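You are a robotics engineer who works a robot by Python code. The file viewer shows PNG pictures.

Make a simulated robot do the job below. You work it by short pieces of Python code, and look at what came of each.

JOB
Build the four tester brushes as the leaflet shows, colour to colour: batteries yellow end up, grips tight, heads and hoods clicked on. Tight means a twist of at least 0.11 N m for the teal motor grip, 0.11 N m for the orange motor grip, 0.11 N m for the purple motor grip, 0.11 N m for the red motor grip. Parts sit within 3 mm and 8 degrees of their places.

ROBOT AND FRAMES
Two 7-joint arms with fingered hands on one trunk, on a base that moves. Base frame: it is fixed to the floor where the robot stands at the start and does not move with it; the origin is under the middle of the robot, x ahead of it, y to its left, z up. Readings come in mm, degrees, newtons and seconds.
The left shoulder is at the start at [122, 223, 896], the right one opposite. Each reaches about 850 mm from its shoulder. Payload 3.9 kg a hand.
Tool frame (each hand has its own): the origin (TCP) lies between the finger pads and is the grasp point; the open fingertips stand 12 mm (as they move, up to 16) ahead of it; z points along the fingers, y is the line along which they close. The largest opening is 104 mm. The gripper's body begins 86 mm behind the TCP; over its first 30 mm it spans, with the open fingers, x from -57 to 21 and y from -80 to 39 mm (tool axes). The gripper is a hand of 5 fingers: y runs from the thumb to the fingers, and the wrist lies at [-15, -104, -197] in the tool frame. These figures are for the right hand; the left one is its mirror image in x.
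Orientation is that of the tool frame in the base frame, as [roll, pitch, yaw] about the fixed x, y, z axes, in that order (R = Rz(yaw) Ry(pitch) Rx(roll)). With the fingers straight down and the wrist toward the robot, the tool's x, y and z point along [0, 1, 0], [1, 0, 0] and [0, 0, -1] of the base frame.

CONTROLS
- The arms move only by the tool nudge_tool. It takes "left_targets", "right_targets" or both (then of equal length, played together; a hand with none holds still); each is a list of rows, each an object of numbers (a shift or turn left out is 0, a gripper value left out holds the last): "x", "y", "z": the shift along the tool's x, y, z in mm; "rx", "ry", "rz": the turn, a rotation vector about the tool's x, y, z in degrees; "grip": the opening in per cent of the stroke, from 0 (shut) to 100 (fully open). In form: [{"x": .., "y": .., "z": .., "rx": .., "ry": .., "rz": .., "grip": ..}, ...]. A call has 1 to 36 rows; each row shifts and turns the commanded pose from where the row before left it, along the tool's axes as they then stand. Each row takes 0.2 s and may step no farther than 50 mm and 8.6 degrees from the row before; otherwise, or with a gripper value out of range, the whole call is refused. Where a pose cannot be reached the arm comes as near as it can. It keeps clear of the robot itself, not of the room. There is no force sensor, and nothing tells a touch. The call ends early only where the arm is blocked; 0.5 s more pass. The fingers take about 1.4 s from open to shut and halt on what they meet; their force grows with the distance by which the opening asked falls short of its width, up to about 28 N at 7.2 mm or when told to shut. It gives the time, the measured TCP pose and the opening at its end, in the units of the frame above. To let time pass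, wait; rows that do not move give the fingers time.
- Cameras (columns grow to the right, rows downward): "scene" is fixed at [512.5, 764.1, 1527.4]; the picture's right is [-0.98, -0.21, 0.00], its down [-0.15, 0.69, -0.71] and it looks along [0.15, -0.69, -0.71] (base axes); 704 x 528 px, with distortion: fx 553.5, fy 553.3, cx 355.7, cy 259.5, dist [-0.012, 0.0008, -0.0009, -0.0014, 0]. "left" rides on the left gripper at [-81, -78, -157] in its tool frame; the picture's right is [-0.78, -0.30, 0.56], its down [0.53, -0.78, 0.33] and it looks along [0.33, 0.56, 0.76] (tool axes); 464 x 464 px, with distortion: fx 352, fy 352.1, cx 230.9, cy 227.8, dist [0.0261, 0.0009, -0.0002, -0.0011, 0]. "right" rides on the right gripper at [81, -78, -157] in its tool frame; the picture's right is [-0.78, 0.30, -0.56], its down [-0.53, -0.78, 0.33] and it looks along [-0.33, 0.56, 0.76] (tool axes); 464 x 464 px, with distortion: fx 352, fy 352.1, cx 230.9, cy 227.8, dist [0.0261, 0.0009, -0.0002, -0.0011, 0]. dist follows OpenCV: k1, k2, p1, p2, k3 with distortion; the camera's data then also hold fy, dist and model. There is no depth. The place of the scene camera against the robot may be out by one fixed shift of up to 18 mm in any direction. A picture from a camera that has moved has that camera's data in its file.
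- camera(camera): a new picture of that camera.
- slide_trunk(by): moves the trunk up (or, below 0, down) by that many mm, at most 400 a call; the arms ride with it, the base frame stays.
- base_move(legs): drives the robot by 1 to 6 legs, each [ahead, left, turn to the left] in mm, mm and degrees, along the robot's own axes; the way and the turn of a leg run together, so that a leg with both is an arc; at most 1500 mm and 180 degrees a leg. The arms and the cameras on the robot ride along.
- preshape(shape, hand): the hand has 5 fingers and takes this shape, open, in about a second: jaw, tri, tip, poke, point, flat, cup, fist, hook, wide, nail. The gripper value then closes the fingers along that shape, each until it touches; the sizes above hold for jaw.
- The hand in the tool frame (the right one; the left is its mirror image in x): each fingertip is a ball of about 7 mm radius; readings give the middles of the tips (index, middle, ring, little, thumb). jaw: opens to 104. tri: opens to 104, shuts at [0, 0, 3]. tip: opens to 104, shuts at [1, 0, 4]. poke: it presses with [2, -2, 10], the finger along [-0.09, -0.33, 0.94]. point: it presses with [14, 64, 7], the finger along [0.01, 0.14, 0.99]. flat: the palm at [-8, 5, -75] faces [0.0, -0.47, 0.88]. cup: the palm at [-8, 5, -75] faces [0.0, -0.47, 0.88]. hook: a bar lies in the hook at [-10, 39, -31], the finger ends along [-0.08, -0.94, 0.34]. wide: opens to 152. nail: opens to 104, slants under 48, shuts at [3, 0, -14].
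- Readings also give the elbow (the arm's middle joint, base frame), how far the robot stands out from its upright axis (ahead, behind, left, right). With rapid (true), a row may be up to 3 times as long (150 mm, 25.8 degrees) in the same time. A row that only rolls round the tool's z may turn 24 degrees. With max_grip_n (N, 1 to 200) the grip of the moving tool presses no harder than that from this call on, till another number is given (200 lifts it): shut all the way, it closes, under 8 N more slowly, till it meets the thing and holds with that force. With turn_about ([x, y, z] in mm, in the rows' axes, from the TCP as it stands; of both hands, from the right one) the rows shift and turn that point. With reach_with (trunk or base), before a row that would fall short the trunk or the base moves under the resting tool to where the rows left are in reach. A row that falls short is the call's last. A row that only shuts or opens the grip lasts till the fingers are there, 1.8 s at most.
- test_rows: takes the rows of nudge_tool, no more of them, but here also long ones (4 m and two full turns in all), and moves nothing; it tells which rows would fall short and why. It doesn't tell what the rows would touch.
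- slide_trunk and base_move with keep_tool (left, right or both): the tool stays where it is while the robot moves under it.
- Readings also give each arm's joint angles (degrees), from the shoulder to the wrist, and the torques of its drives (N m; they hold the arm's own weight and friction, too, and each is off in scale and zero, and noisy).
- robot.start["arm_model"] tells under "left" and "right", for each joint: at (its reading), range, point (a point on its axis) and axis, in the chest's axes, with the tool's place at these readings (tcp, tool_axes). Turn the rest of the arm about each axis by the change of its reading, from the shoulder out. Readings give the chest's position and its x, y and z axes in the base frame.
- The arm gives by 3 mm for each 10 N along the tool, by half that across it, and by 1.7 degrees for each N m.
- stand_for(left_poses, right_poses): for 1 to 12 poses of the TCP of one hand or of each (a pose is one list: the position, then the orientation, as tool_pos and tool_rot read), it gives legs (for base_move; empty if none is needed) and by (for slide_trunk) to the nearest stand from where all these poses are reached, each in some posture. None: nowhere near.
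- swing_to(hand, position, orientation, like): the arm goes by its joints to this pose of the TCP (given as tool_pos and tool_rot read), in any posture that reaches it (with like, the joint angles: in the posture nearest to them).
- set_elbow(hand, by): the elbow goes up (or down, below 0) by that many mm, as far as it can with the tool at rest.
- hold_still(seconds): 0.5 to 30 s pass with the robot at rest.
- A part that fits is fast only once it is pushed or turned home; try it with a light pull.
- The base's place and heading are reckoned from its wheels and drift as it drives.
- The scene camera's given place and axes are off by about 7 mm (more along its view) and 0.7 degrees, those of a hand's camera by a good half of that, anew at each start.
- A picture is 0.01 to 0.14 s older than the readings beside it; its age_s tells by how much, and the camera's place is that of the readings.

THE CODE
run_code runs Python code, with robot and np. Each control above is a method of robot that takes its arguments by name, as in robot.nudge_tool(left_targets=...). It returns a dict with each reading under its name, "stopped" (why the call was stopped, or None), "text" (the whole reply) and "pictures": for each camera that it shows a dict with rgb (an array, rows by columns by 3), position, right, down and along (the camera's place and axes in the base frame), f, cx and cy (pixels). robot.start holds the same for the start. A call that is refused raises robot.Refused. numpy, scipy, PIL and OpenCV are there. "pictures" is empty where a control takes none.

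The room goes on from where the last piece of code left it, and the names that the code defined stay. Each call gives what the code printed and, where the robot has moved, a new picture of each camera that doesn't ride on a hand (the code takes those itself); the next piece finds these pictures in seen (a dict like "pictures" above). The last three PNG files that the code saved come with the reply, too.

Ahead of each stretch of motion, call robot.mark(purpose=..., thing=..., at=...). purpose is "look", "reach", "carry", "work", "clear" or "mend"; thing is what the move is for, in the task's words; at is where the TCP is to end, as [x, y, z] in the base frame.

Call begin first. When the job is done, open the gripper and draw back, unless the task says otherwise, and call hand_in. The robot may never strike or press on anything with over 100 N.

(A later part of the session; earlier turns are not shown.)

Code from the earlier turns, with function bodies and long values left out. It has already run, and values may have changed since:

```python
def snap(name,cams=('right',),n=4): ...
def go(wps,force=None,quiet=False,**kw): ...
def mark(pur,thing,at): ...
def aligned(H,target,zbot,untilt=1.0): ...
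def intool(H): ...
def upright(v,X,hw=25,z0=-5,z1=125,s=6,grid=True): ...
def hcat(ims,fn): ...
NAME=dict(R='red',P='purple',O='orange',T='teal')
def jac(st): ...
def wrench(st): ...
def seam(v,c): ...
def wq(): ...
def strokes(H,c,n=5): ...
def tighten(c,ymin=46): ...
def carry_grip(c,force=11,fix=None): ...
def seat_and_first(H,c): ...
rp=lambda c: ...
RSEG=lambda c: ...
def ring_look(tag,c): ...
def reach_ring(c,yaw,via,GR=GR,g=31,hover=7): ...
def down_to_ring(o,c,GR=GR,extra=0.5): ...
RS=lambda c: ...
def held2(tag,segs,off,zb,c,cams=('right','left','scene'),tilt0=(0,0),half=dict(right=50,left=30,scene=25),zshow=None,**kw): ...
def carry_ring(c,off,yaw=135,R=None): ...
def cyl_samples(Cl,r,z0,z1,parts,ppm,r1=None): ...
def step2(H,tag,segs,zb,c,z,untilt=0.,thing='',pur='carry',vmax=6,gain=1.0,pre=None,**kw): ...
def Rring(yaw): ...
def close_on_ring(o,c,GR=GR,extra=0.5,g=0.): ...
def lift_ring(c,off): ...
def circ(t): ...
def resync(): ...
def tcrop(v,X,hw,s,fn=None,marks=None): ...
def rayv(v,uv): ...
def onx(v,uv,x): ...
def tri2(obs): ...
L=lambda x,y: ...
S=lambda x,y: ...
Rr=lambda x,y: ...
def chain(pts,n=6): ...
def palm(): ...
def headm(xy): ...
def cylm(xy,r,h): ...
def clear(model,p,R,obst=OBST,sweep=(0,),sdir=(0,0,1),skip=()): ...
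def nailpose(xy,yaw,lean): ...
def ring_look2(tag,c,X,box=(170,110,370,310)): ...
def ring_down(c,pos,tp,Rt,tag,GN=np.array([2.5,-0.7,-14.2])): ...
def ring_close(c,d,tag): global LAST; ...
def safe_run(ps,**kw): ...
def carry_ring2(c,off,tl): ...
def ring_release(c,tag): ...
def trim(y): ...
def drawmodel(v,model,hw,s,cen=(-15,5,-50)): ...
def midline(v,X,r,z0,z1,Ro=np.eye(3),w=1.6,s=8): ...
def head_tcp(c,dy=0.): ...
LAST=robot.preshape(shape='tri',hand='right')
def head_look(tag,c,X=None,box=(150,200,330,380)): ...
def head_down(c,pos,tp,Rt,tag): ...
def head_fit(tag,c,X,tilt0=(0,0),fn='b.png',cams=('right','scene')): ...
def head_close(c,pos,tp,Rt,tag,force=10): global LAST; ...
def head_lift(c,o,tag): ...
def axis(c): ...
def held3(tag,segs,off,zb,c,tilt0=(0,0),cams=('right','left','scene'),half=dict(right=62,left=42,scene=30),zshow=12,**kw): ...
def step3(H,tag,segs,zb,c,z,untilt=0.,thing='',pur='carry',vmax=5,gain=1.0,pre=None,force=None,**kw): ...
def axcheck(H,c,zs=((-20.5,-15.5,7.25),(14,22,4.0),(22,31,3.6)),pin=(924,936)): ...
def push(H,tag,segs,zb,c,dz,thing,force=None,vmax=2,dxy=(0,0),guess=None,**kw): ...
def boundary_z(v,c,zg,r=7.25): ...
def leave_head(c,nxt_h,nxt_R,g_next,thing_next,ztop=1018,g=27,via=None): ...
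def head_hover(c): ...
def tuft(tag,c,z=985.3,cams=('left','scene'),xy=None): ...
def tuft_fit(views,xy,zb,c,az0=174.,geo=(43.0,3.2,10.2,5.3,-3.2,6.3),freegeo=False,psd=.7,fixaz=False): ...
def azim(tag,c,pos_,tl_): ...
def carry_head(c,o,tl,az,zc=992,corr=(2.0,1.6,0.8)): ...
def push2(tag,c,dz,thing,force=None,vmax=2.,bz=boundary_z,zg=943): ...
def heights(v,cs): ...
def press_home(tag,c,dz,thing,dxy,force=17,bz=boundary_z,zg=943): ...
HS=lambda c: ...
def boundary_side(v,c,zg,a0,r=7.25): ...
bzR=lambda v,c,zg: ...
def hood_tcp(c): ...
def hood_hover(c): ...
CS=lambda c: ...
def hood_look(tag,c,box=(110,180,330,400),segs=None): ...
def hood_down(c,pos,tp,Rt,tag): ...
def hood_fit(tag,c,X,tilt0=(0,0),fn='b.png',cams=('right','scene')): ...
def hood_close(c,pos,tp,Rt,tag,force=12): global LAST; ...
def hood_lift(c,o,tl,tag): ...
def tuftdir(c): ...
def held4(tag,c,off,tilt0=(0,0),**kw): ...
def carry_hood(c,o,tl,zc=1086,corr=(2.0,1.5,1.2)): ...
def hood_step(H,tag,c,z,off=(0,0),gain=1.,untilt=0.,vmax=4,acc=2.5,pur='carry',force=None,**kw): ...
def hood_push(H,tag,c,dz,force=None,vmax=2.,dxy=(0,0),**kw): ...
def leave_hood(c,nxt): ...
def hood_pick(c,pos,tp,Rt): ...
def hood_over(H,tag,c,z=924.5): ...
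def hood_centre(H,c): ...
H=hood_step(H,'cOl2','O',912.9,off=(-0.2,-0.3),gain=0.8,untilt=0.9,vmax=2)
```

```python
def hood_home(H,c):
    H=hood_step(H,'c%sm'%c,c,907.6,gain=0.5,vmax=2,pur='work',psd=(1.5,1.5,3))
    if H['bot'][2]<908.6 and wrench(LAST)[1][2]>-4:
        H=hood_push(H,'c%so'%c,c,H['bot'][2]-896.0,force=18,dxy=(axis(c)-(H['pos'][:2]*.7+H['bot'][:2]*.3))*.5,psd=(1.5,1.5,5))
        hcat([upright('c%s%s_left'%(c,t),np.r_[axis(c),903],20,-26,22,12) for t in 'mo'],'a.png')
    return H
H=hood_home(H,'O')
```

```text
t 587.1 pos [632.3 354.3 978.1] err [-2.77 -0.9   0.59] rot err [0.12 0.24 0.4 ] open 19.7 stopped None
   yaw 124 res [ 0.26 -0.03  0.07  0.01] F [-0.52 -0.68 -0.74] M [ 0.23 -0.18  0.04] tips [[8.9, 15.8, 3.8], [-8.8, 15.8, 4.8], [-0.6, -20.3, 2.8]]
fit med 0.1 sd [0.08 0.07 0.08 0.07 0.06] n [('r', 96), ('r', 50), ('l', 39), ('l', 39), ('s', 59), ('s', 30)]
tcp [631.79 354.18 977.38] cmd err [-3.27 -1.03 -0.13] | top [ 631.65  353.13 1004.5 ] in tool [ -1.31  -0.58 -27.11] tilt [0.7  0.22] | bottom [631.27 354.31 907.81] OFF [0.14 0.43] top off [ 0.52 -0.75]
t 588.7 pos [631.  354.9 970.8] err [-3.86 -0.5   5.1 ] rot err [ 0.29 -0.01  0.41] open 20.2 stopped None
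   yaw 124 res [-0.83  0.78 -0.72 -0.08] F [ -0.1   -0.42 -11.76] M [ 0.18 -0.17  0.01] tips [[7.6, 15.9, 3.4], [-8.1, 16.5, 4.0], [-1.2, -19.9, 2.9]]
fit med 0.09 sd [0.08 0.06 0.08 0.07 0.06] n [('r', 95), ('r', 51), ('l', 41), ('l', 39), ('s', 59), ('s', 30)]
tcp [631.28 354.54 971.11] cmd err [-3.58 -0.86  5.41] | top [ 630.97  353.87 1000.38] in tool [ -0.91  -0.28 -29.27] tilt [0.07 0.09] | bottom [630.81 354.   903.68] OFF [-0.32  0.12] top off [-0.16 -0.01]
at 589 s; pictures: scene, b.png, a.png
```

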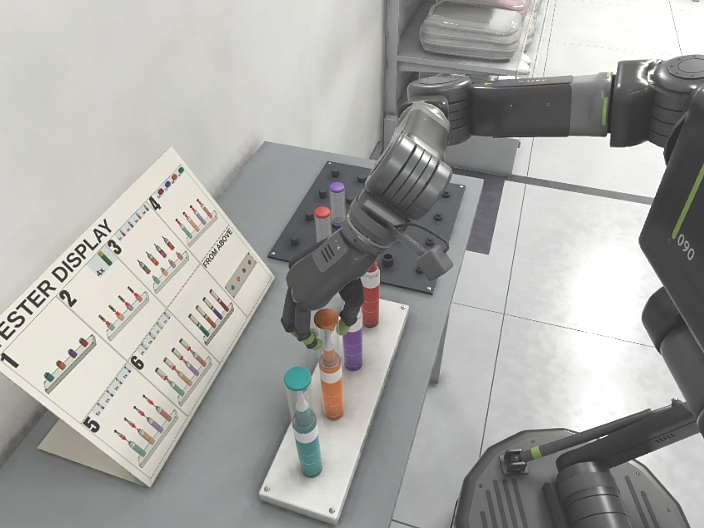

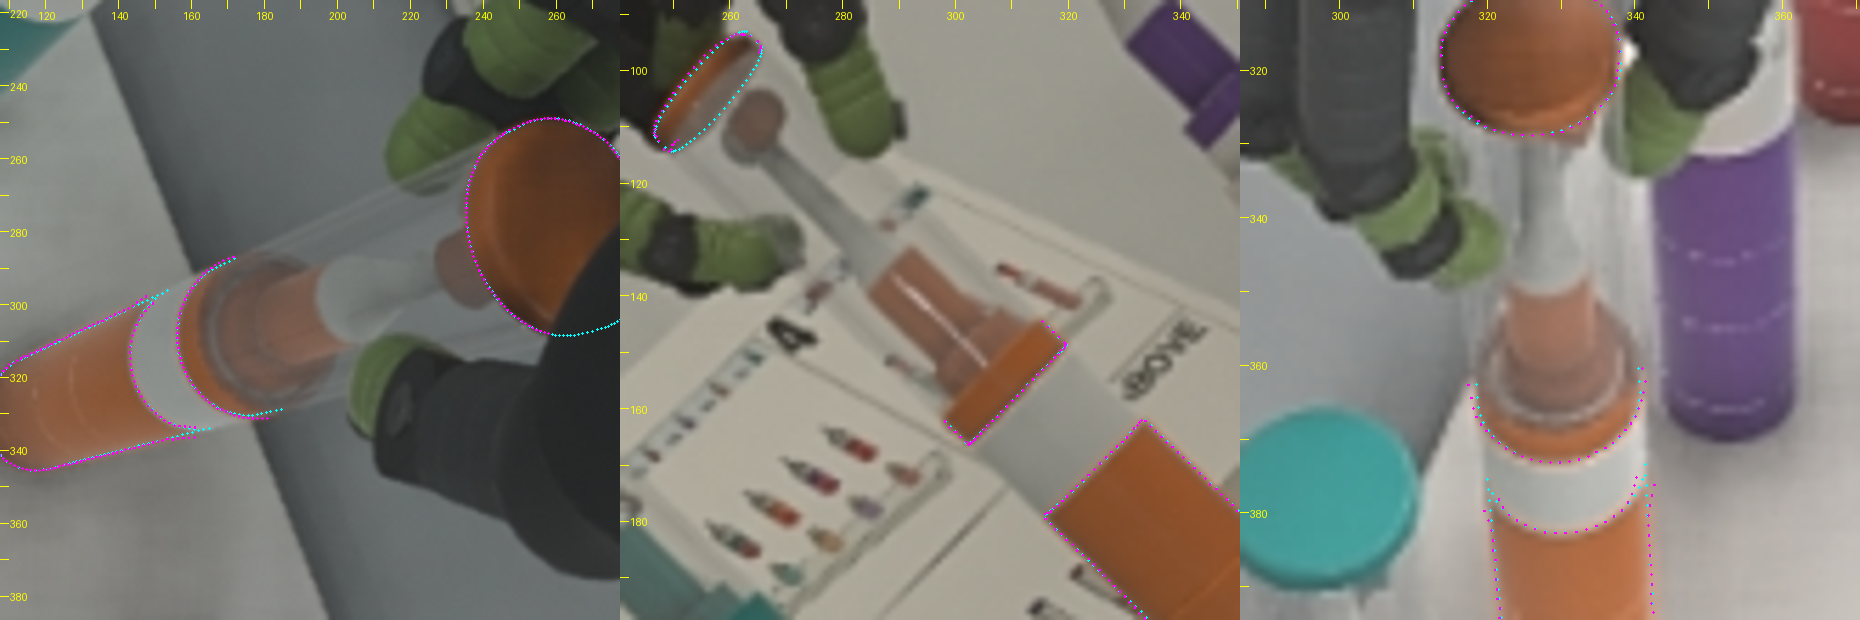

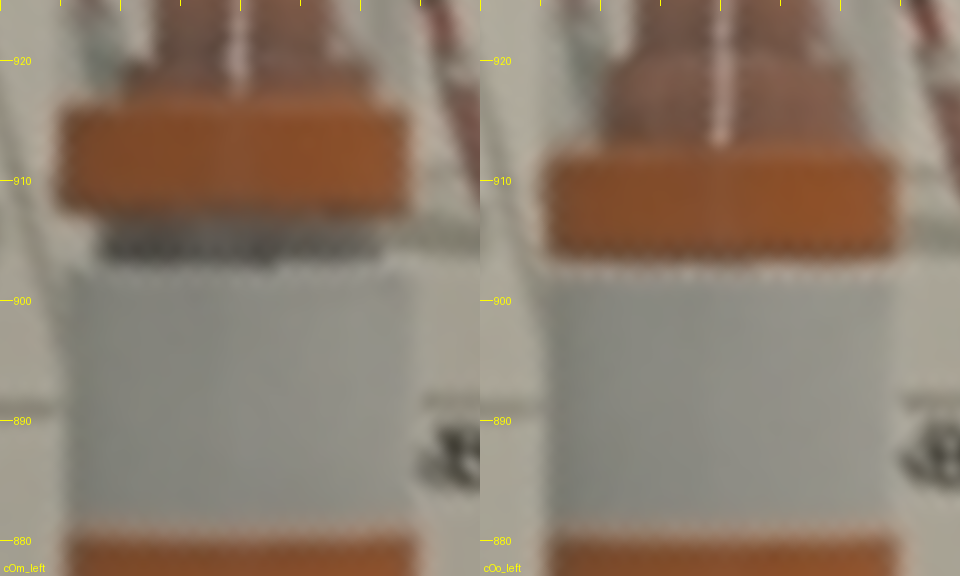

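```python
H=hood_push(H,'cOp','O',-11.6,force=12,vmax=3,psd=(1.5,1.5,5))
assert H['bot'][2]<904.3 and wrench(LAST)[1][2]>2.5
pos,tp,Rt=leave_hood('O','P')
```

```text
t 590.1 pos [631.1 354.8 974.3] err [-3.76 -0.6  -3.  ] rot err [0.01 0.41 0.4 ] open 19.4 stopped None
   yaw 124 res [ 0.16 -0.87  0.57  0.09] F [1.43 0.02 5.07] M [ 0.23 -0.16  0.01] tips [[8.2, 16.5, 3.7], [-8.8, 16.1, 5.0], [-0.4, -20.4, 3.1]]
fit med 0.1 sd [0.08 0.07 0.08 0.07 0.07] n [('r', 97), ('r', 53), ('l', 40), ('l', 39), ('s', 59), ('s', 30)]
tcp [631.72 354.58 973.92] cmd err [-3.14 -0.82 -3.38] | top [ 631.28  353.87 1000.6 ] in tool [ -0.84  -0.7  -26.68] tilt [0.1  0.26] | bottom [630.85 354.04 903.9 ] OFF [-0.28  0.17] top off [ 0.15 -0.01]
t 591.6 pos [630.6 353.9 977.5] err [-4.26 -1.5   0.2 ] rot err [-0.02  0.27  0.4 ] open 39.2 stopped None
 tips [[9.1, 27.0, 3.8], [-8.5, 27.0, 4.3], [-24.5, -6.2, -57.2], [-37.6, -8.5, -62.4], [0.1, -28.5, 3.0]]
[[635, 355, 987], [635, 355, 1005], [635, 354, 1031], [635, 320, 1034], [634, 276, 1034], [634, 231, 1034], [633, 186, 1034], [634, 140, 1033], [644, 98, 1024], [662, 60, 1007], [680, 22, 990], [698, -16, 973], [714, -51, 956], [724, -72, 933], [727, -78, 909], [727, -78, 893], [727, -78, 886]]
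t 596.0 pos [725.1 -78.8 884.9] err [-2.22 -0.43 -1.1 ] rot err [0.03 0.14 0.2 ] open 39.3 stopped None
fit med 0.05 sd [0.21 0.09 0.33 0.09 0.08] n [('r', 119), ('r', 24)]
hood [725.49 -79.01 862.69] vs map [-0.09  0.03  0.26] in tool [-1.29  0.38 22.06] tp-cmd [-2.81  0.16 -1.25]
   yaw 124 res [ 0.13 -0.08 -0.02  0.03] F [-0.05  0.62  0.04] M [-0.2  -0.01 -0.13] tips [[9.1, 27.0, 3.8], [-8.5, 27.0, 4.3], [0.1, -28.5, 3.0]]
at 596 s; pictures: scene, b.png
```

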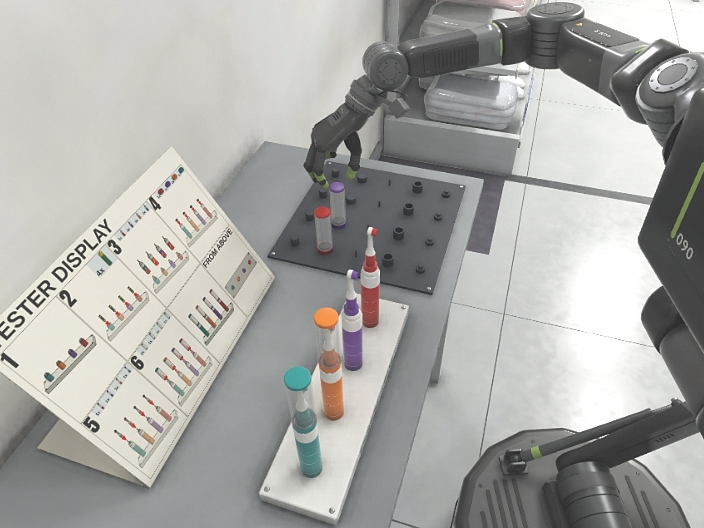

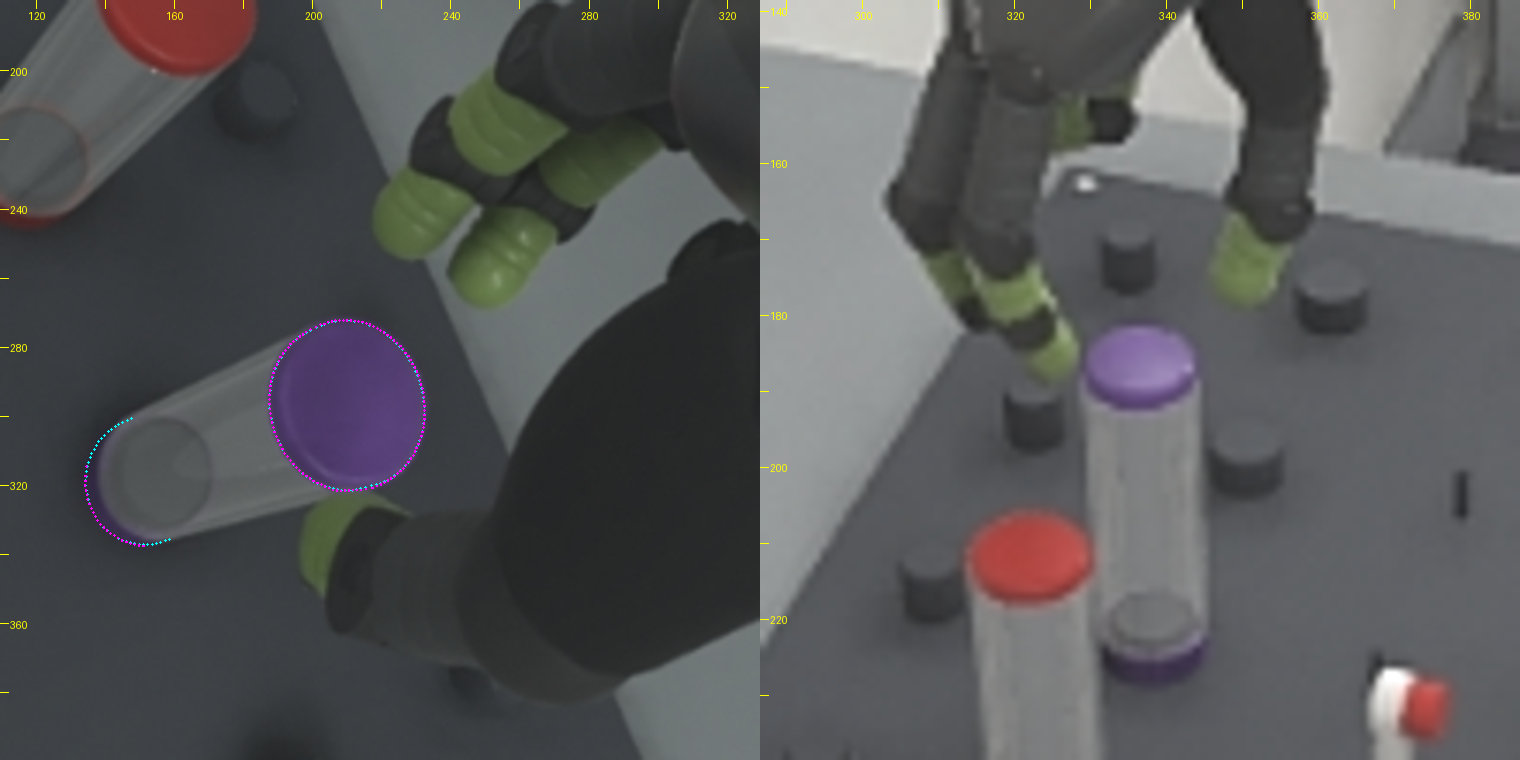

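```python
o,tl,pos=hood_pick('P',pos,tp,Rt)
assert pos[2]>885 and np.linalg.norm(tl)<4
H=carry_hood('P',o,tl,corr=(2.2,1.0,0.3))
```

```text
t 597.6 pos [726.1 -78.6 834.6] err [-1.46  0.32 -0.6 ] rot err [0.03 0.14 0.2 ] open 39.3 stopped None
[[9.1, 27.0, 3.8], [-8.5, 27.0, 4.3], [-25.3, -6.9, -56.0], [-36.8, -7.8, -62.3], [0.1, -28.5, 3.0]]
fit med 0.05 sd [0.23 0.07 0.28 0.08 0.08] n [('r', 104), ('r', 33)]
hood [725.58 -79.03 862.6 ] vs map [ 0.1  -0.03 -0.09] in tool [ -0.    -0.16 -28.77] tp-cmd [-1.91  0.04 -1.36]
   yaw 124 res [-0.07 -0.07  0.07  0.03] F [ 0.46  0.35 -1.15] M [-0.05 -0.07 -0.1 ] tips [[9.1, 27.0, 3.8], [-8.5, 27.0, 4.3], [0.1, -28.5, 3.0]]
t 599.1 pos [726.  -78.5 834.6] err [-1.56  0.42 -0.6 ] rot err [0.03 0.14 0.2 ] open 22.8 stopped None
   yaw 124 res [-0.05  0.01  0.01 -0.01] F [-0.38 -0.41 -0.01] M [ 0.08 -0.07  0.02] tips [[8.9, 18.3, 3.8], [-7.5, 18.1, 3.8], [0.4, -18.6, 2.6]]
fit med 0.09 sd [0.17 0.07 0.21 0.08 0.08] n [('r', 82), ('r', 41), ('s', 37), ('s', 11)]
hood [727.26 -77.63 862.89] tilt [-1.    1.61] in tool [  0.08   1.98 -29.11]
t 600.4 pos [726.  -78.8 860.7] err [-1.56  0.12 -0.5 ] rot err [0.08 0.06 0.2 ] open 21.6 stopped None
   yaw 124 res [ 0.03 -0.05 -0.08  0.02] F [-0.82 -0.17  0.44] M [-0.08 -0.06 -0.09] tips [[8.9, 18.3, 3.8], [-7.5, 18.1, 3.8], [0.4, -18.6, 2.6]]
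fit med 0.19 sd [0.19 0.07 0.23 0.08 0.09] n [('r', 80), ('r', 46), ('s', 38), ('s', 19)]
hood [726.88 -76.88 888.53] tilt [-0.61  0.91] in tool [  0.04   1.57 -28.52]
t 604.7 pos [ 619.5  263.6 1066.3] err [-1.54 -1.51 -1.15] rot err [0.09 0.42 0.1 ] open 21.7 stopped None
   yaw 124 res [ 0.22  0.08  0.09 -0.04] F [-0.4  -0.92  0.  ] M [ 0.23 -0.03  0.15] tips [[8.8, 16.8, 4.0], [-7.5, 18.1, 3.8], [0.4, -18.6, 2.6]]
[85.7, 38.8, -60.1, 115.3, 65.0, -91.8, 49.6]
fit med 0.14 sd [0.09 0.06 0.1  0.07 0.07] n [('r', 58), ('r', 45), ('l', 9), ('l', 26), ('s', 43), ('s', 28)]
tcp [ 619.27  263.84 1066.06] cmd err [-1.77 -1.27 -1.39] | top [ 619.77  264.55 1095.49] in tool [  0.46   1.23 -29.41] tilt [-0.05 -0.03] | bottom [619.82 264.46 998.79] OFF [-1.42 -0.  ] top off [-1.47  0.09]
at 605 s; pictures: scene, a.png, b.png
```

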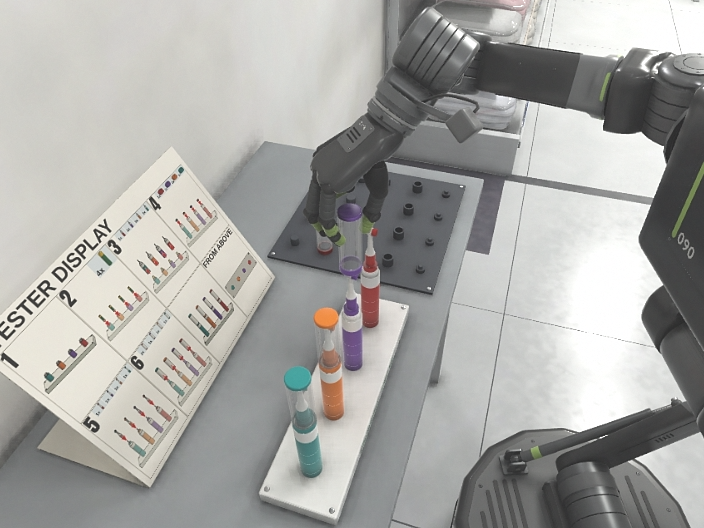

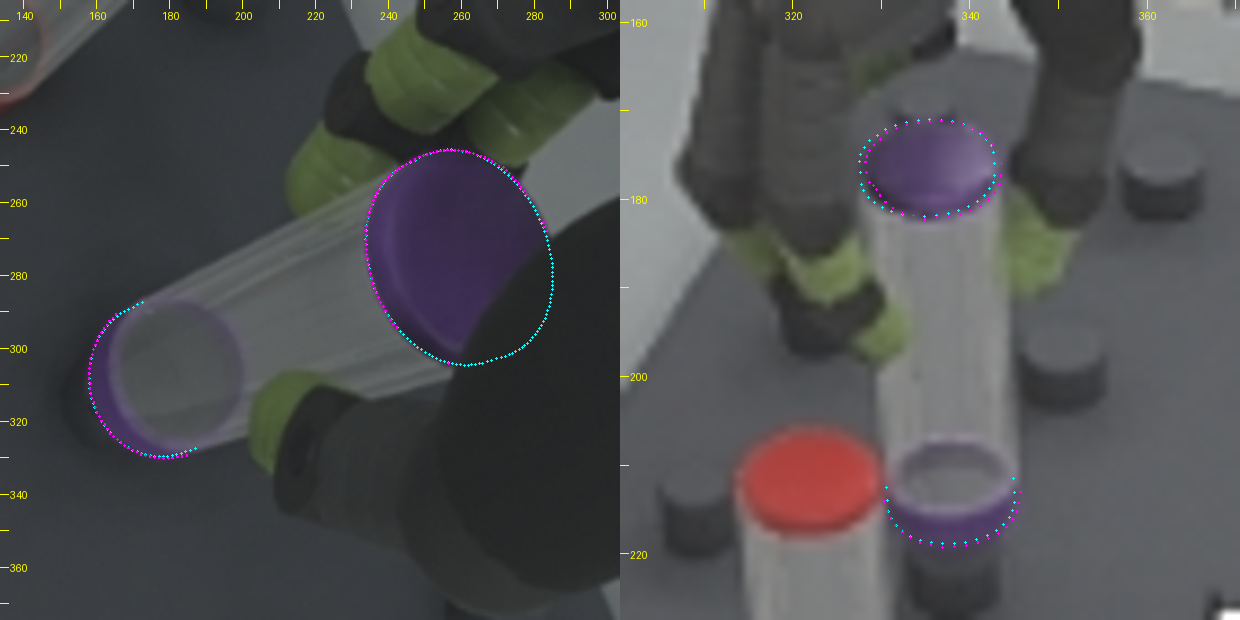

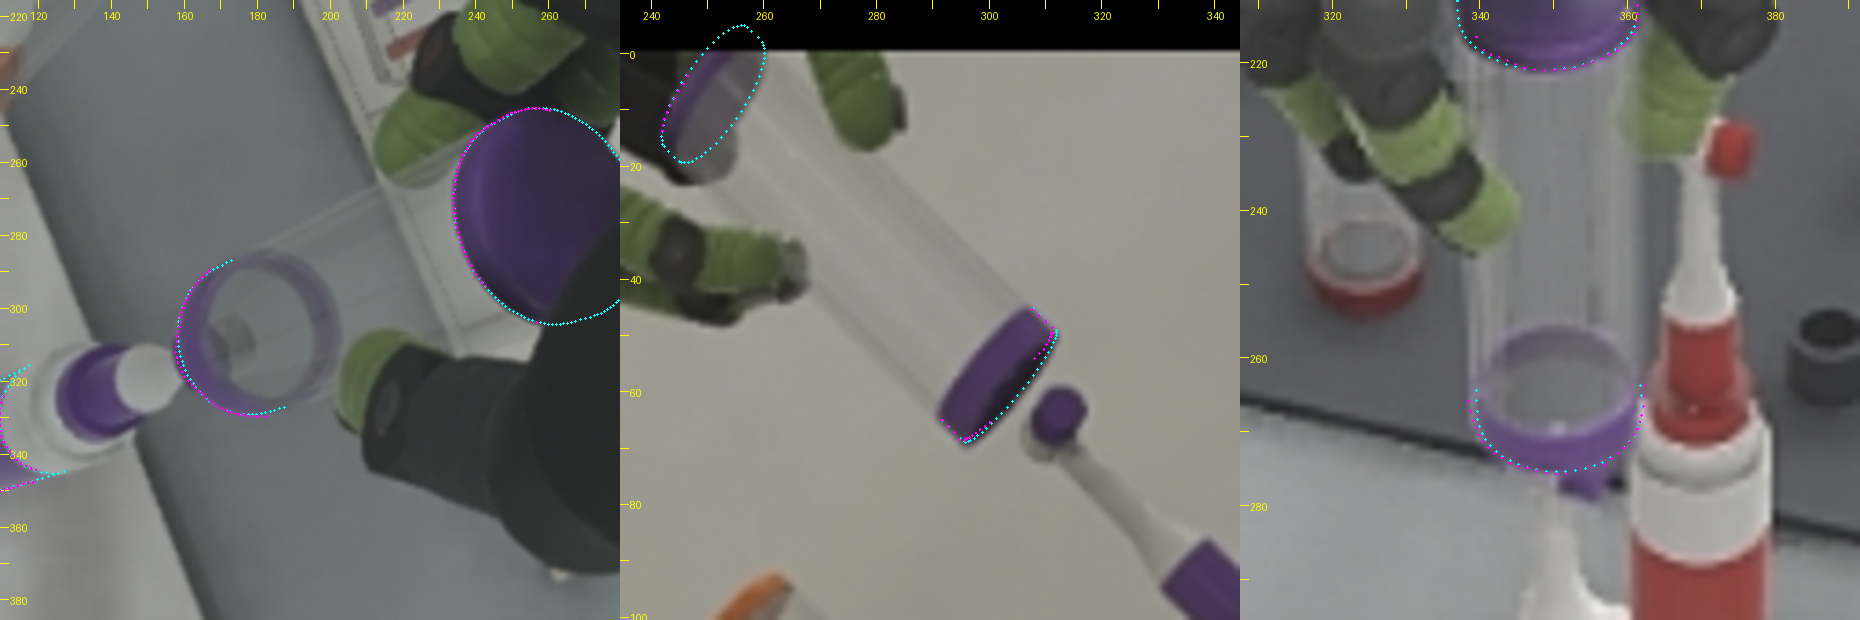

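```python
def hood_over2(H,tag,c,z=924.5,untilt=0.):
    w2=aligned(H,axis(c)+1.2*tuftdir(c),978,untilt); w3=aligned(H,axis(c)-0.8*tuftdir(c),z,untilt)
    mark('carry',NAME[c]+' hood',w3[0]); go([w2,w3],vmax=11,acc=3,vstart=3,vend=1.5,blend=8)
    snap(tag,('right','left','scene')); wq()
    return held4(tag,c,intool(H),H['tilt']*(1-untilt))
H=hood_over2(H,'cPi','P')
```

```text
t 607.2 pos [619.8 264.3 991.8] err [-3.45 -0.68 -1.37] rot err [-0.05  0.08  0.1 ] open 21.7 stopped None
   yaw 124 res [-0.3   0.06  0.09 -0.05] F [1.13 0.49 0.22] M [-0.05  0.24  0.15] tips [[8.8, 16.8, 4.0], [-7.5, 18.1, 3.8], [0.4, -18.6, 2.6]]
fit med 0.11 sd [0.08 0.06 0.07 0.08 0.07] n [('r', 57), ('r', 45), ('l', 15), ('l', 35), ('s', 42), ('s', 18)]
tcp [620.36 264.13 991.35] cmd err [-2.88 -0.85 -1.82] | top [ 620.23  264.91 1021.21] in tool [  0.73   0.91 -29.86] tilt [-0.11 -0.52] | bottom [621.11 264.73 924.52] OFF [-0.13  0.26] top off [-1.01  0.45]
at 607 s; pictures: scene, b.png
```

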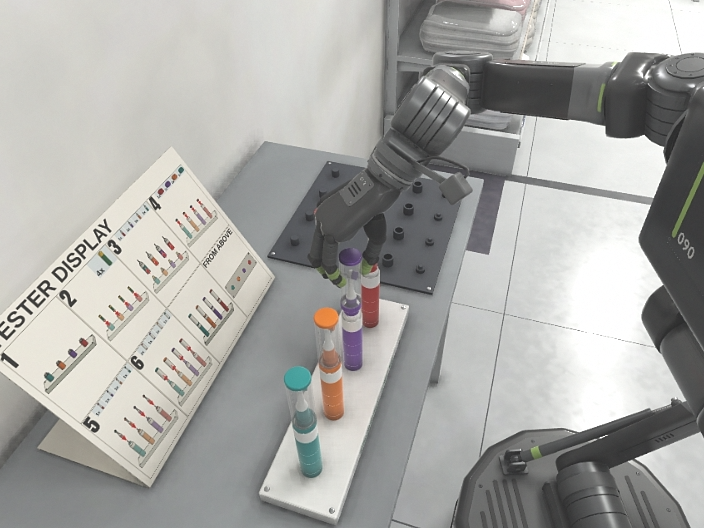

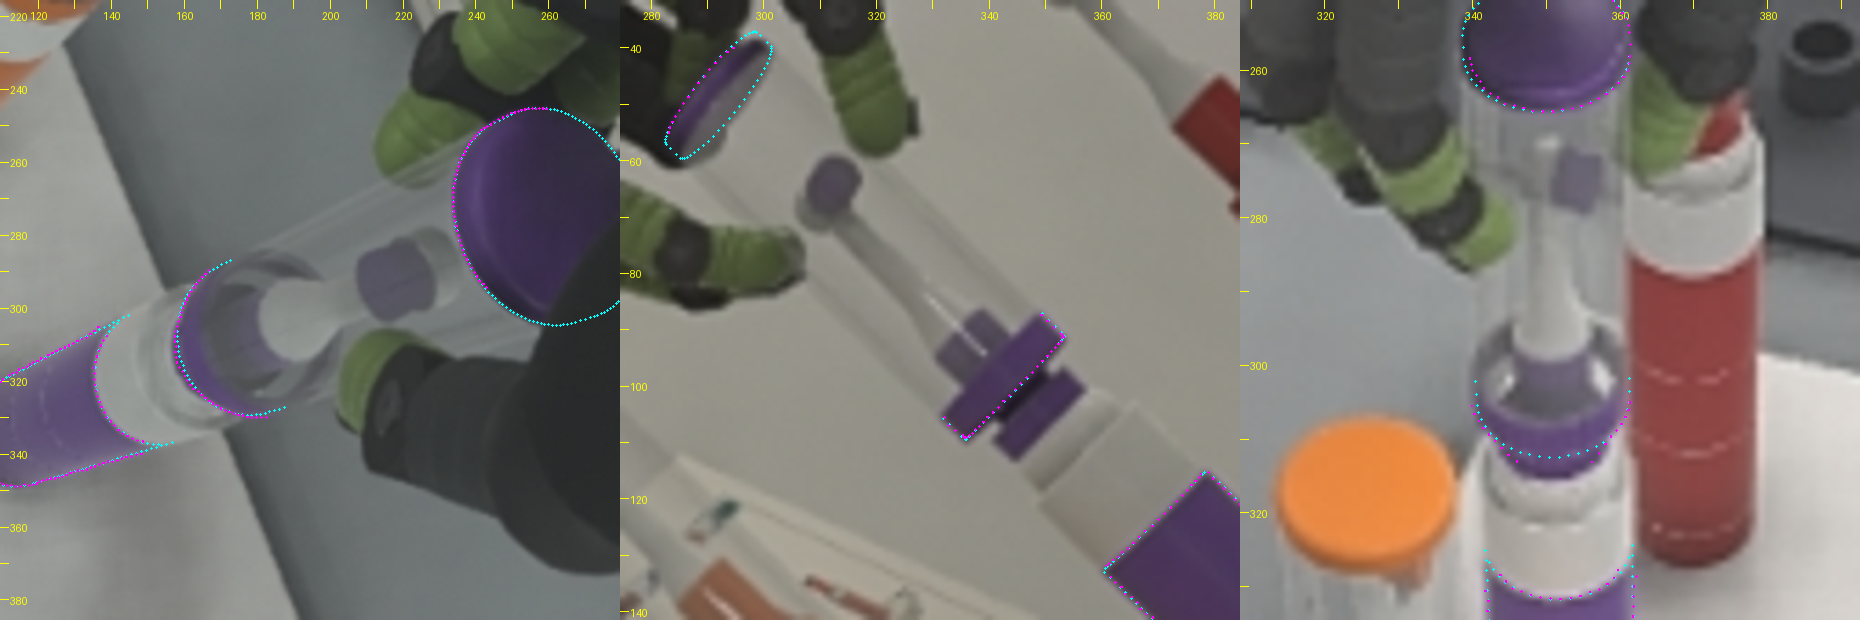

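```python
H=hood_step(H,'cPl','P',913.7,gain=0.6,vmax=3.5)
if np.linalg.norm(H['bot'][:2]-axis('P'))<0.9 and H['bot'][2]<914.8:
    H=hood_home(H,'P')
```

```text
t 608.3 pos [621.1 264.1 980.7] err [-2.23 -0.73 -1.65] rot err [0.01 0.   0.1 ] open 21.7 stopped None
   yaw 124 res [ 0.27 -0.06  0.04  0.02] F [-0.7   0.99 -0.23] M [-0.12 -0.2  -0.14] tips [[8.8, 16.8, 4.0], [-7.5, 18.1, 3.8], [0.4, -18.6, 2.6]]
fit med 0.14 sd [0.09 0.06 0.08 0.07 0.06] n [('r', 55), ('r', 44), ('l', 15), ('l', 33), ('s', 40), ('s', 24)]
tcp [620.62 263.56 980.36] cmd err [-2.7  -1.27 -1.99] | top [ 620.73  264.29 1009.99] in tool [  0.58   1.1  -29.62] tilt [-0.25 -0.65] | bottom [621.84 263.87 913.3 ] OFF [ 0.6  -0.59] top off [-0.51 -0.17]
t 609.3 pos [620.6 263.7 976. ] err [-2.43 -1.42 -0.65] rot err [-0.05  0.08  0.1 ] open 21.7 stopped None
   yaw 124 res [-0.32 -0.09  0.09 -0.05] F [ 1.24  1.37 -0.76] M [-0.14  0.07  0.04] tips [[8.8, 16.8, 4.0], [-7.5, 18.1, 3.8], [0.4, -18.6, 2.6]]
fit med 0.1 sd [0.09 0.06 0.07 0.06 0.07] n [('r', 52), ('r', 44), ('l', 16), ('l', 33), ('s', 40), ('s', 24)]
tcp [620.87 263.88 975.57] cmd err [-2.16 -1.24 -1.08] | top [ 621.07  264.51 1005.23] in tool [  0.44   1.07 -29.64] tilt [ 0.03 -0.21] | bottom [621.42 264.57 908.53] OFF [0.18 0.1 ] top off [-0.17  0.05]
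t 610.8 pos [620.9 264.1 969.9] err [-2.16 -0.99  5.78] rot err [ 0.32 -0.28  0.1 ] open 21.7 stopped None
   yaw 124 res [-0.66  0.64 -0.55 -0.04] F [  0.36   2.63 -12.54] M [-0.09 -0.27 -0.16] tips [[7.9, 16.9, 4.8], [-10.3, 17.4, 3.0], [0.4, -18.6, 2.6]]
fit med 0.1 sd [0.09 0.06 0.07 0.07 0.07] n [('r', 51), ('r', 45), ('l', 15), ('l', 33), ('s', 27), ('s', 23)]
tcp [620.11 264.69 969.65] cmd err [-2.95 -0.4   5.53] | top [ 620.88  264.7  1000.85] in tool [ -0.35   1.48 -31.17] tilt [-0.11 -0.01] | bottom [620.9  264.51 904.15] OFF [-0.34  0.05] top off [-0.36  0.24]
at 611 s; pictures: scene, b.png, a.png
```

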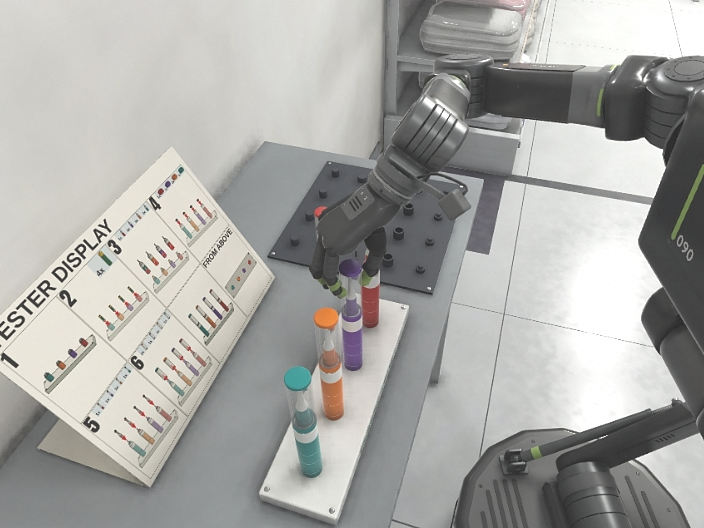

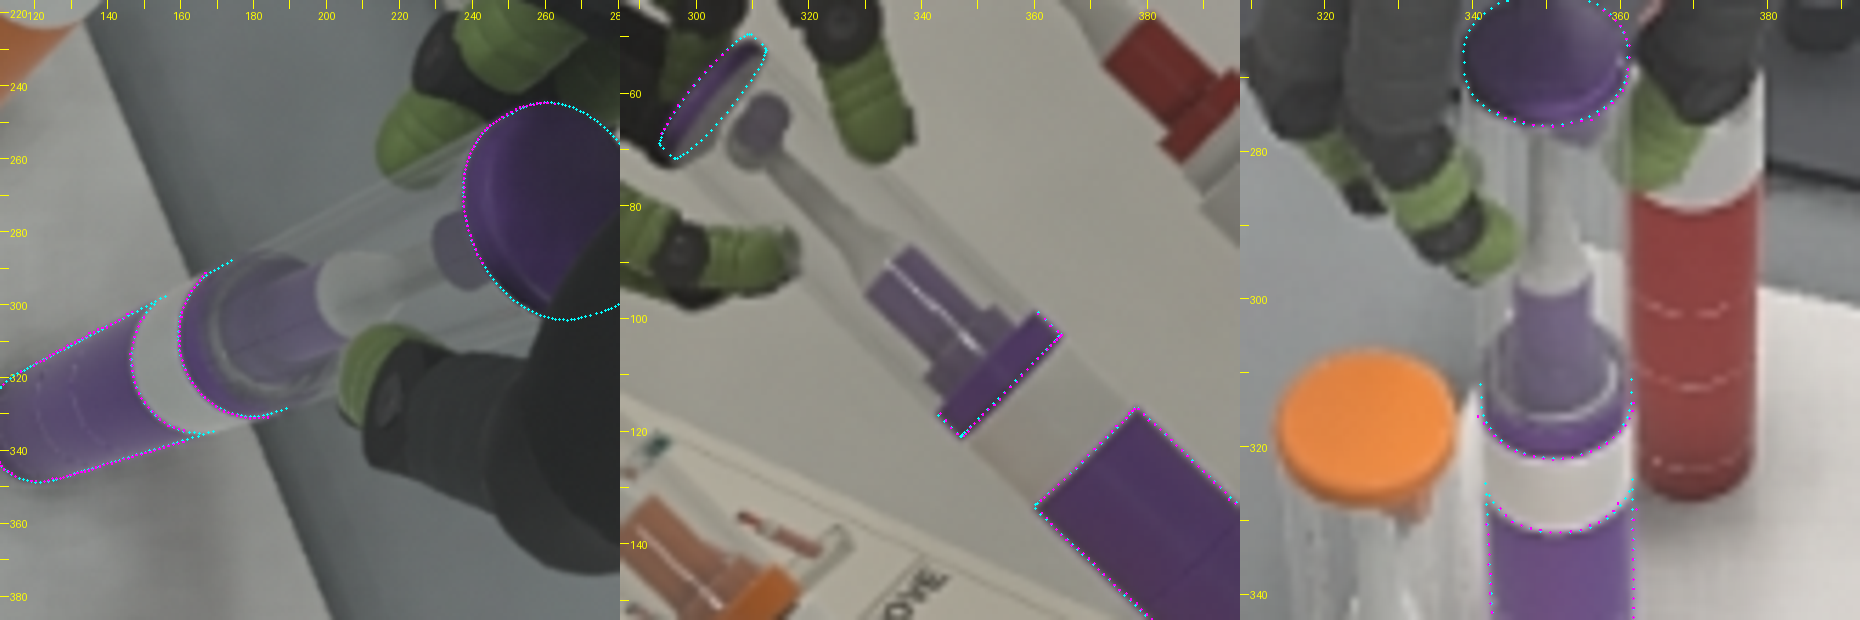

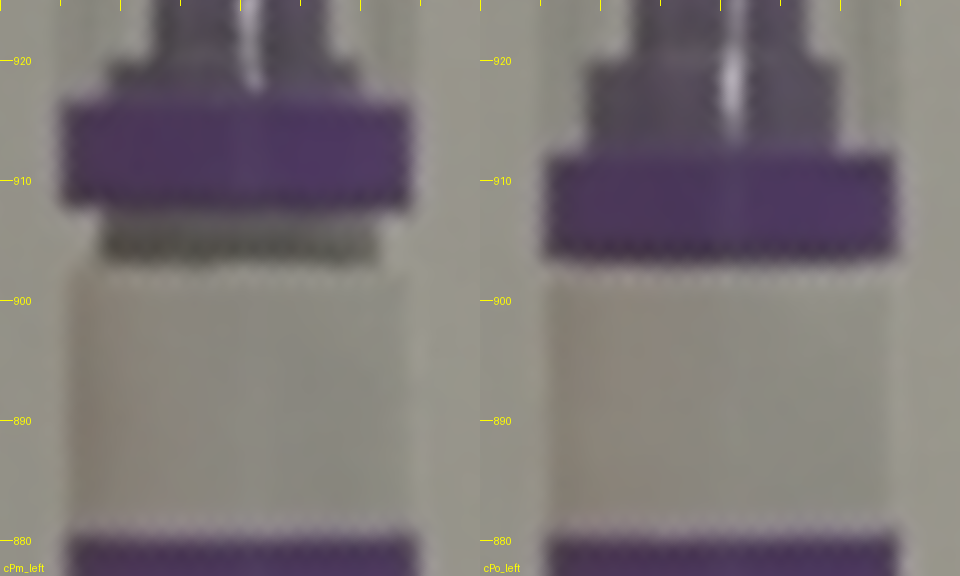

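```python
H=hood_push(H,'cPp','P',-12.2,force=12,vmax=3,psd=(1.5,1.5,5))
assert H['bot'][2]<904.6 and wrench(LAST)[1][2]>2.5
pos,tp,Rt=leave_hood('P','R')
```

```text
t 612.1 pos [620.1 263.7 971.9] err [-2.96 -1.39 -4.42] rot err [0.01 0.   0.  ] open 19.4 stopped None
   yaw 124 res [ 0.83  0.09  0.2  -0.04] F [-1.83 -2.04  5.04] M [0.16 0.09 0.19] tips [[10.1, 16.9, 3.1], [-7.6, 18.5, 3.9], [-1.2, -19.2, 3.2]]
fit med 0.1 sd [0.09 0.06 0.08 0.07 0.06] n [('r', 50), ('r', 44), ('l', 18), ('l', 32), ('s', 37), ('s', 22)]
tcp [620.27 264.18 971.86] cmd err [-2.79 -0.91 -4.46] | top [ 620.58  264.41 1000.97] in tool [  0.03   0.93 -29.09] tilt [ 0.09 -0.07] | bottom [620.69 264.56 904.27] OFF [-0.55  0.1 ] top off [-0.66 -0.05]
t 613.6 pos [620.1 264.5 974.4] err [-2.96 -0.59 -1.92] rot err [0.09 0.06 0.  ] open 39.4 stopped None
 tips [[8.1, 27.3, 4.1], [-8.0, 26.9, 3.5], [-24.6, -7.1, -56.6], [-36.9, -8.1, -63.9], [-0.8, -28.2, 3.0]]
[[623, 265, 985], [623, 265, 1003], [623, 264, 1029], [624, 232, 1034], [626, 189, 1034], [628, 145, 1033], [643, 105, 1022], [669, 75, 1000], [695, 46, 979], [719, 20, 958], [732, 6, 932], [736, 1, 909], [736, 1, 893], [736, 1, 886]]
t 617.5 pos [734.4  -0.9 884. ] err [-1.78 -1.82 -2.  ] rot err [-0.06  0.08  0.1 ] open 39.6 stopped None
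fit med 0.06 sd [0.21 0.09 0.33 0.09 0.09] n [('r', 119), ('r', 45)]
hood [734.29  -0.01 862.82] vs map [-0.14 -0.27  0.47] in tool [-0.15  0.61 20.95] tp-cmd [-2.43 -1.14 -2.22]
   yaw 124 res [ 0.11 -0.07 -0.09  0.03] F [0.09 0.77 0.1 ] M [-0.25  0.05 -0.13] tips [[8.1, 27.3, 4.1], [-8.0, 26.9, 3.5], [-0.8, -28.2, 3.0]]
at 618 s; pictures: scene, b.png
```

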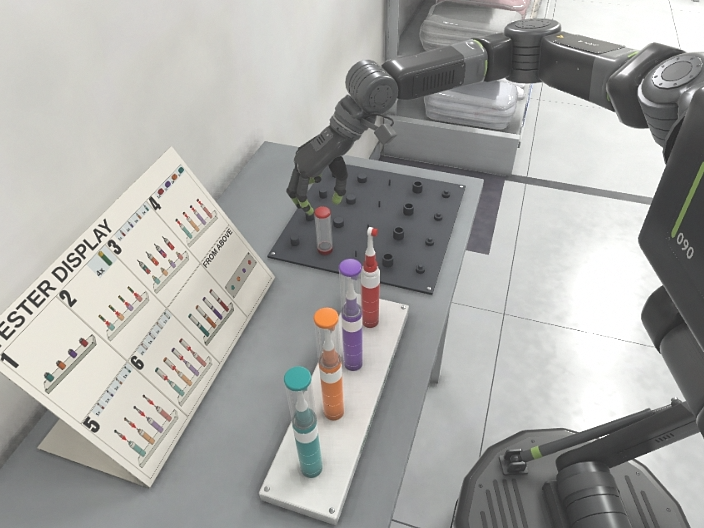

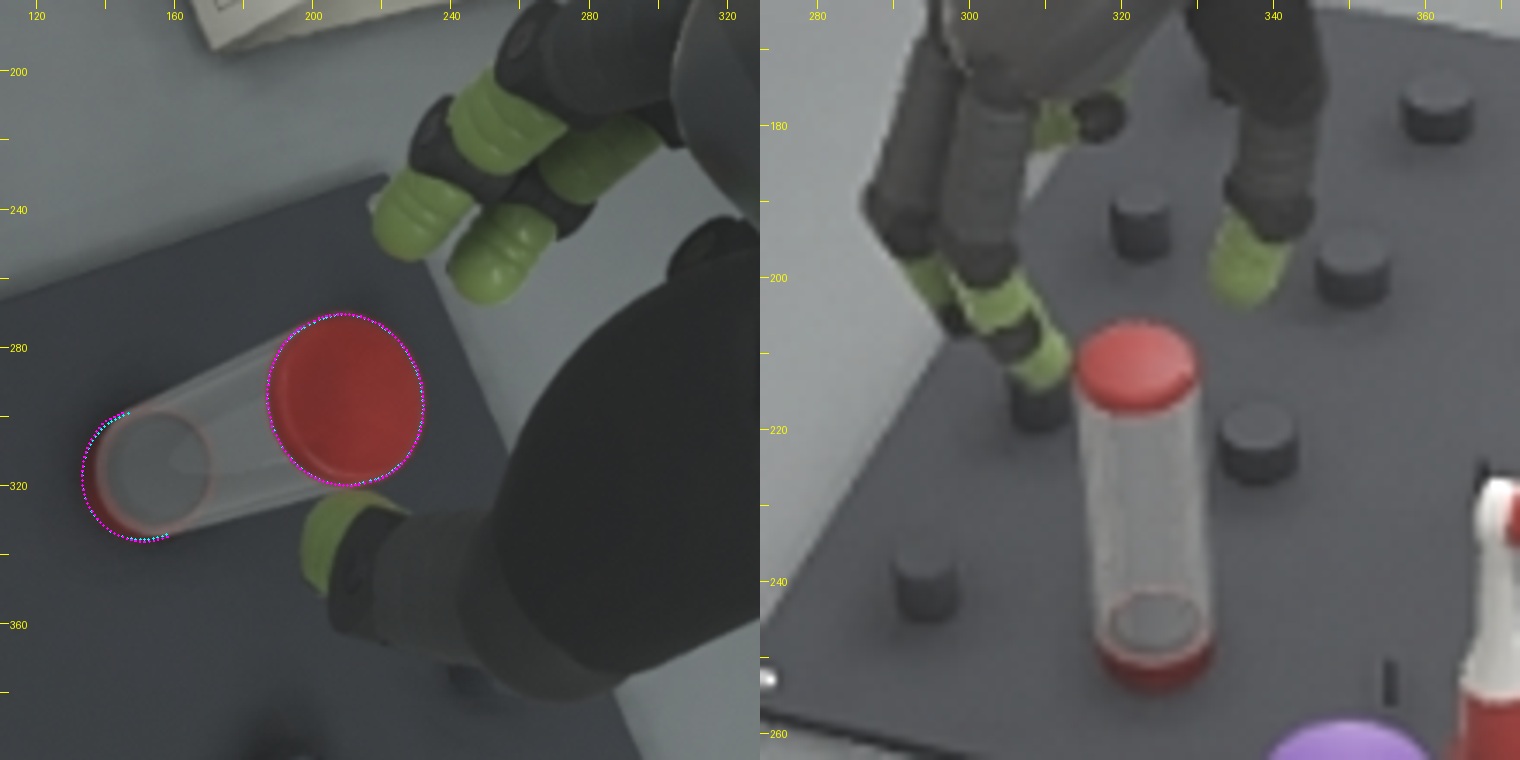

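```python
o,tl,pos=hood_pick('R',pos,tp,Rt)
assert pos[2]>885 and np.linalg.norm(tl)<4
H=carry_hood('R',o,tl,corr=(1.8,1.0,0.6))
```

```text
t 619.0 pos [732.4   0.5 832.6] err [-3.61 -0.79 -2.6 ] rot err [-0.03  0.22  0.1 ] open 39.6 stopped None
[[8.1, 27.3, 4.1], [-8.0, 26.9, 3.5], [-24.5, -6.3, -54.9], [-35.8, -8.7, -61.6], [-0.8, -28.2, 3.0]]
fit med 0.06 sd [0.24 0.07 0.29 0.08 0.09] n [('r', 98), ('r', 52)]
hood [734.03  -0.22 862.6 ] vs map [-0.27 -0.21 -0.23] in tool [ -1.71   0.42 -30.65] tp-cmd [-3.42 -0.34 -3.24]
   yaw 124 res [-0.04 -0.07  0.07  0.02] F [ 0.1   0.15 -0.67] M [-0.   -0.13 -0.08] tips [[8.1, 27.3, 4.1], [-8.0, 26.9, 3.5], [-0.8, -28.2, 3.0]]
t 620.7 pos [733.6   0.4 831.6] err [-3.58 -0.14 -3.6 ] rot err [0.03 0.14 0.1 ] open 23.8 stopped None
   yaw 124 res [-0.09  0.01  0.   -0.01] F [-0.02 -0.36 -0.1 ] M [ 0.08 -0.01  0.04] tips [[8.6, 17.9, 3.5], [-8.6, 19.0, 4.5], [0.1, -18.5, 2.7]]
fit med 0.08 sd [0.18 0.07 0.21 0.08 0.08] n [('r', 101), ('r', 54), ('s', 39), ('s', 20)]
hood [735.78   2.01 862.53] tilt [-0.72  1.6 ] in tool [ -0.14   2.47 -30.93]
Traceback (most recent call last):
  File "code204", line 1, in <module>
    o,tl,pos=hood_pick('R',pos,tp,Rt)
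             ~~~~~~~~~^^^^^^^^^^^^^^^
  File "code192", line 5, in hood_pick
    assert np.linalg.norm(o[:2]-GC[:2])<2.5 and np.linalg.norm(tl)<3
           ^^^^^^^^^^^^^^^^^^^^^^^^^^^^^^^^^^^^^^^^^^^^^^^^^^^^^^^^^
AssertionError
at 621 s; pictures: scene, b.png
```

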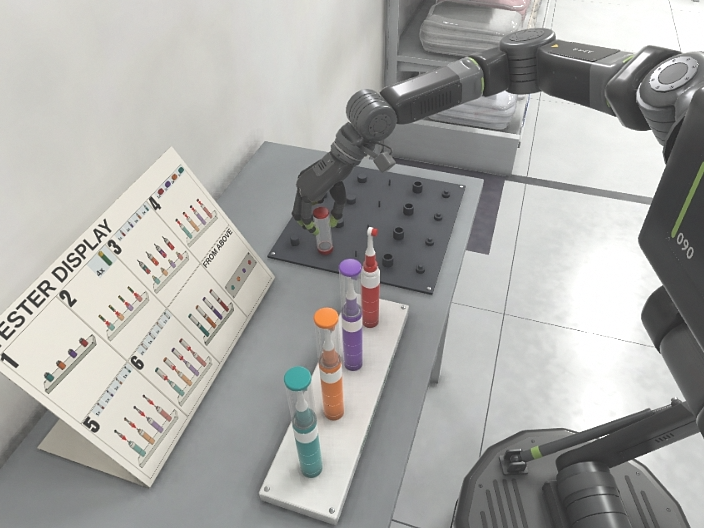

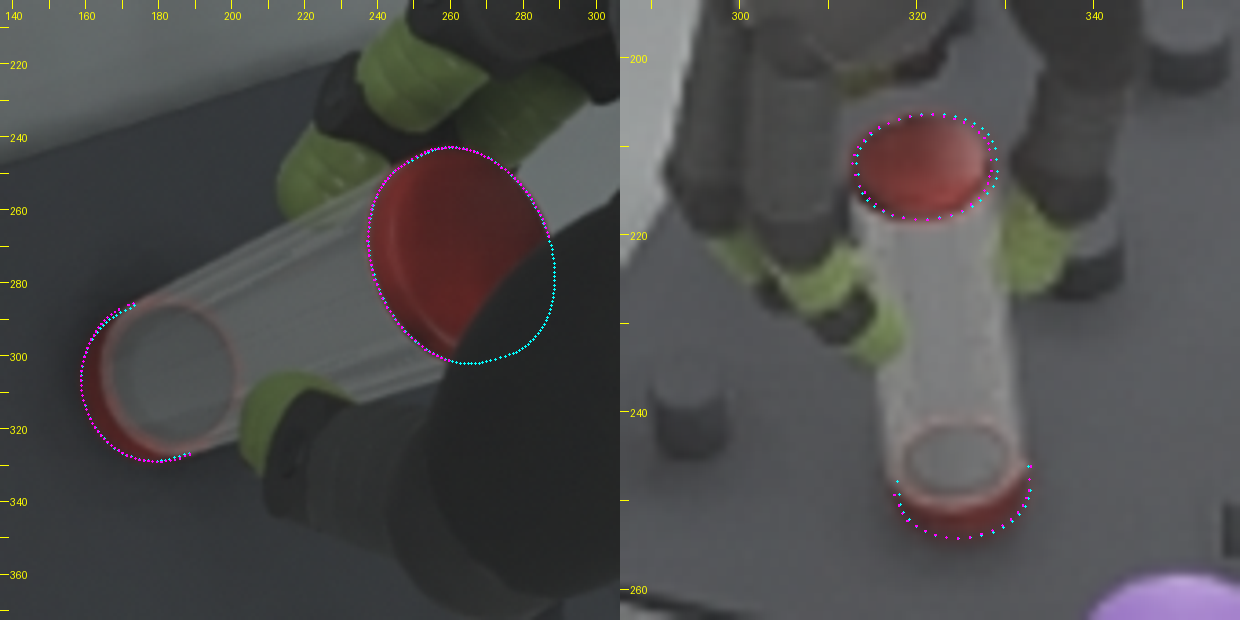

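```python
o,tl,pos=hood_lift('R',np.array([-0.14,2.47,-30.9]),np.array([-0.72,1.6]),'cRd')
assert pos[2]>885 and np.linalg.norm(tl)<4
H=carry_hood('R',o,tl,corr=(1.8,1.0,0.6))
```

```text
t 622.0 pos [733.3   0.6 857.8] err [-3.88  0.06 -3.4 ] rot err [-0.03  0.22  0.1 ] open 23.2 stopped None
   yaw 124 res [-0.29  0.1  -0.07 -0.06] F [ 0.46 -1.03  0.4 ] M [0.2  0.22 0.25] tips [[9.2, 17.4, 3.9], [-8.3, 18.1, 3.1], [0.1, -18.5, 2.7]]
fit med 0.1 sd [0.17 0.07 0.2  0.08 0.08] n [('r', 99), ('r', 54), ('s', 40), ('s', 21)]
hood [735.94   1.21 888.28] tilt [-0.88  1.24] in tool [ -0.44   2.42 -30.2 ]
t 624.9 pos [ 605.6  177.3 1065.6] err [-4.42  1.6  -0.45] rot err [0.18 0.03 0.3 ] open 23.2 stopped None
   yaw 124 res [ 0.24 -0.04  0.08 -0.01] F [-0.61 -0.7  -0.08] M [ 0.18 -0.18  0.03] tips [[9.2, 17.4, 3.9], [-8.3, 18.1, 3.1], [1.1, -17.9, 2.7]]
[82.7, 55.7, -55.3, 124.4, 72.1, -87.6, 44.0]
fit med 0.26 sd [0.11 0.07 0.11 0.07 0.07] n [('r', 85), ('r', 54), ('l', 34), ('s', 57), ('s', 29)]
tcp [ 606.54  176.79 1065.31] cmd err [-3.48  1.08 -0.74] | top [ 608.1   177.14 1096.57] in tool [ -0.46   2.38 -31.21] tilt [ 0.1  -0.15] | bottom [608.36 177.32 999.87] OFF [-3.05  2.26] top off [-3.31  2.09]
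at 625 s; pictures: scene, a.png, b.png
```

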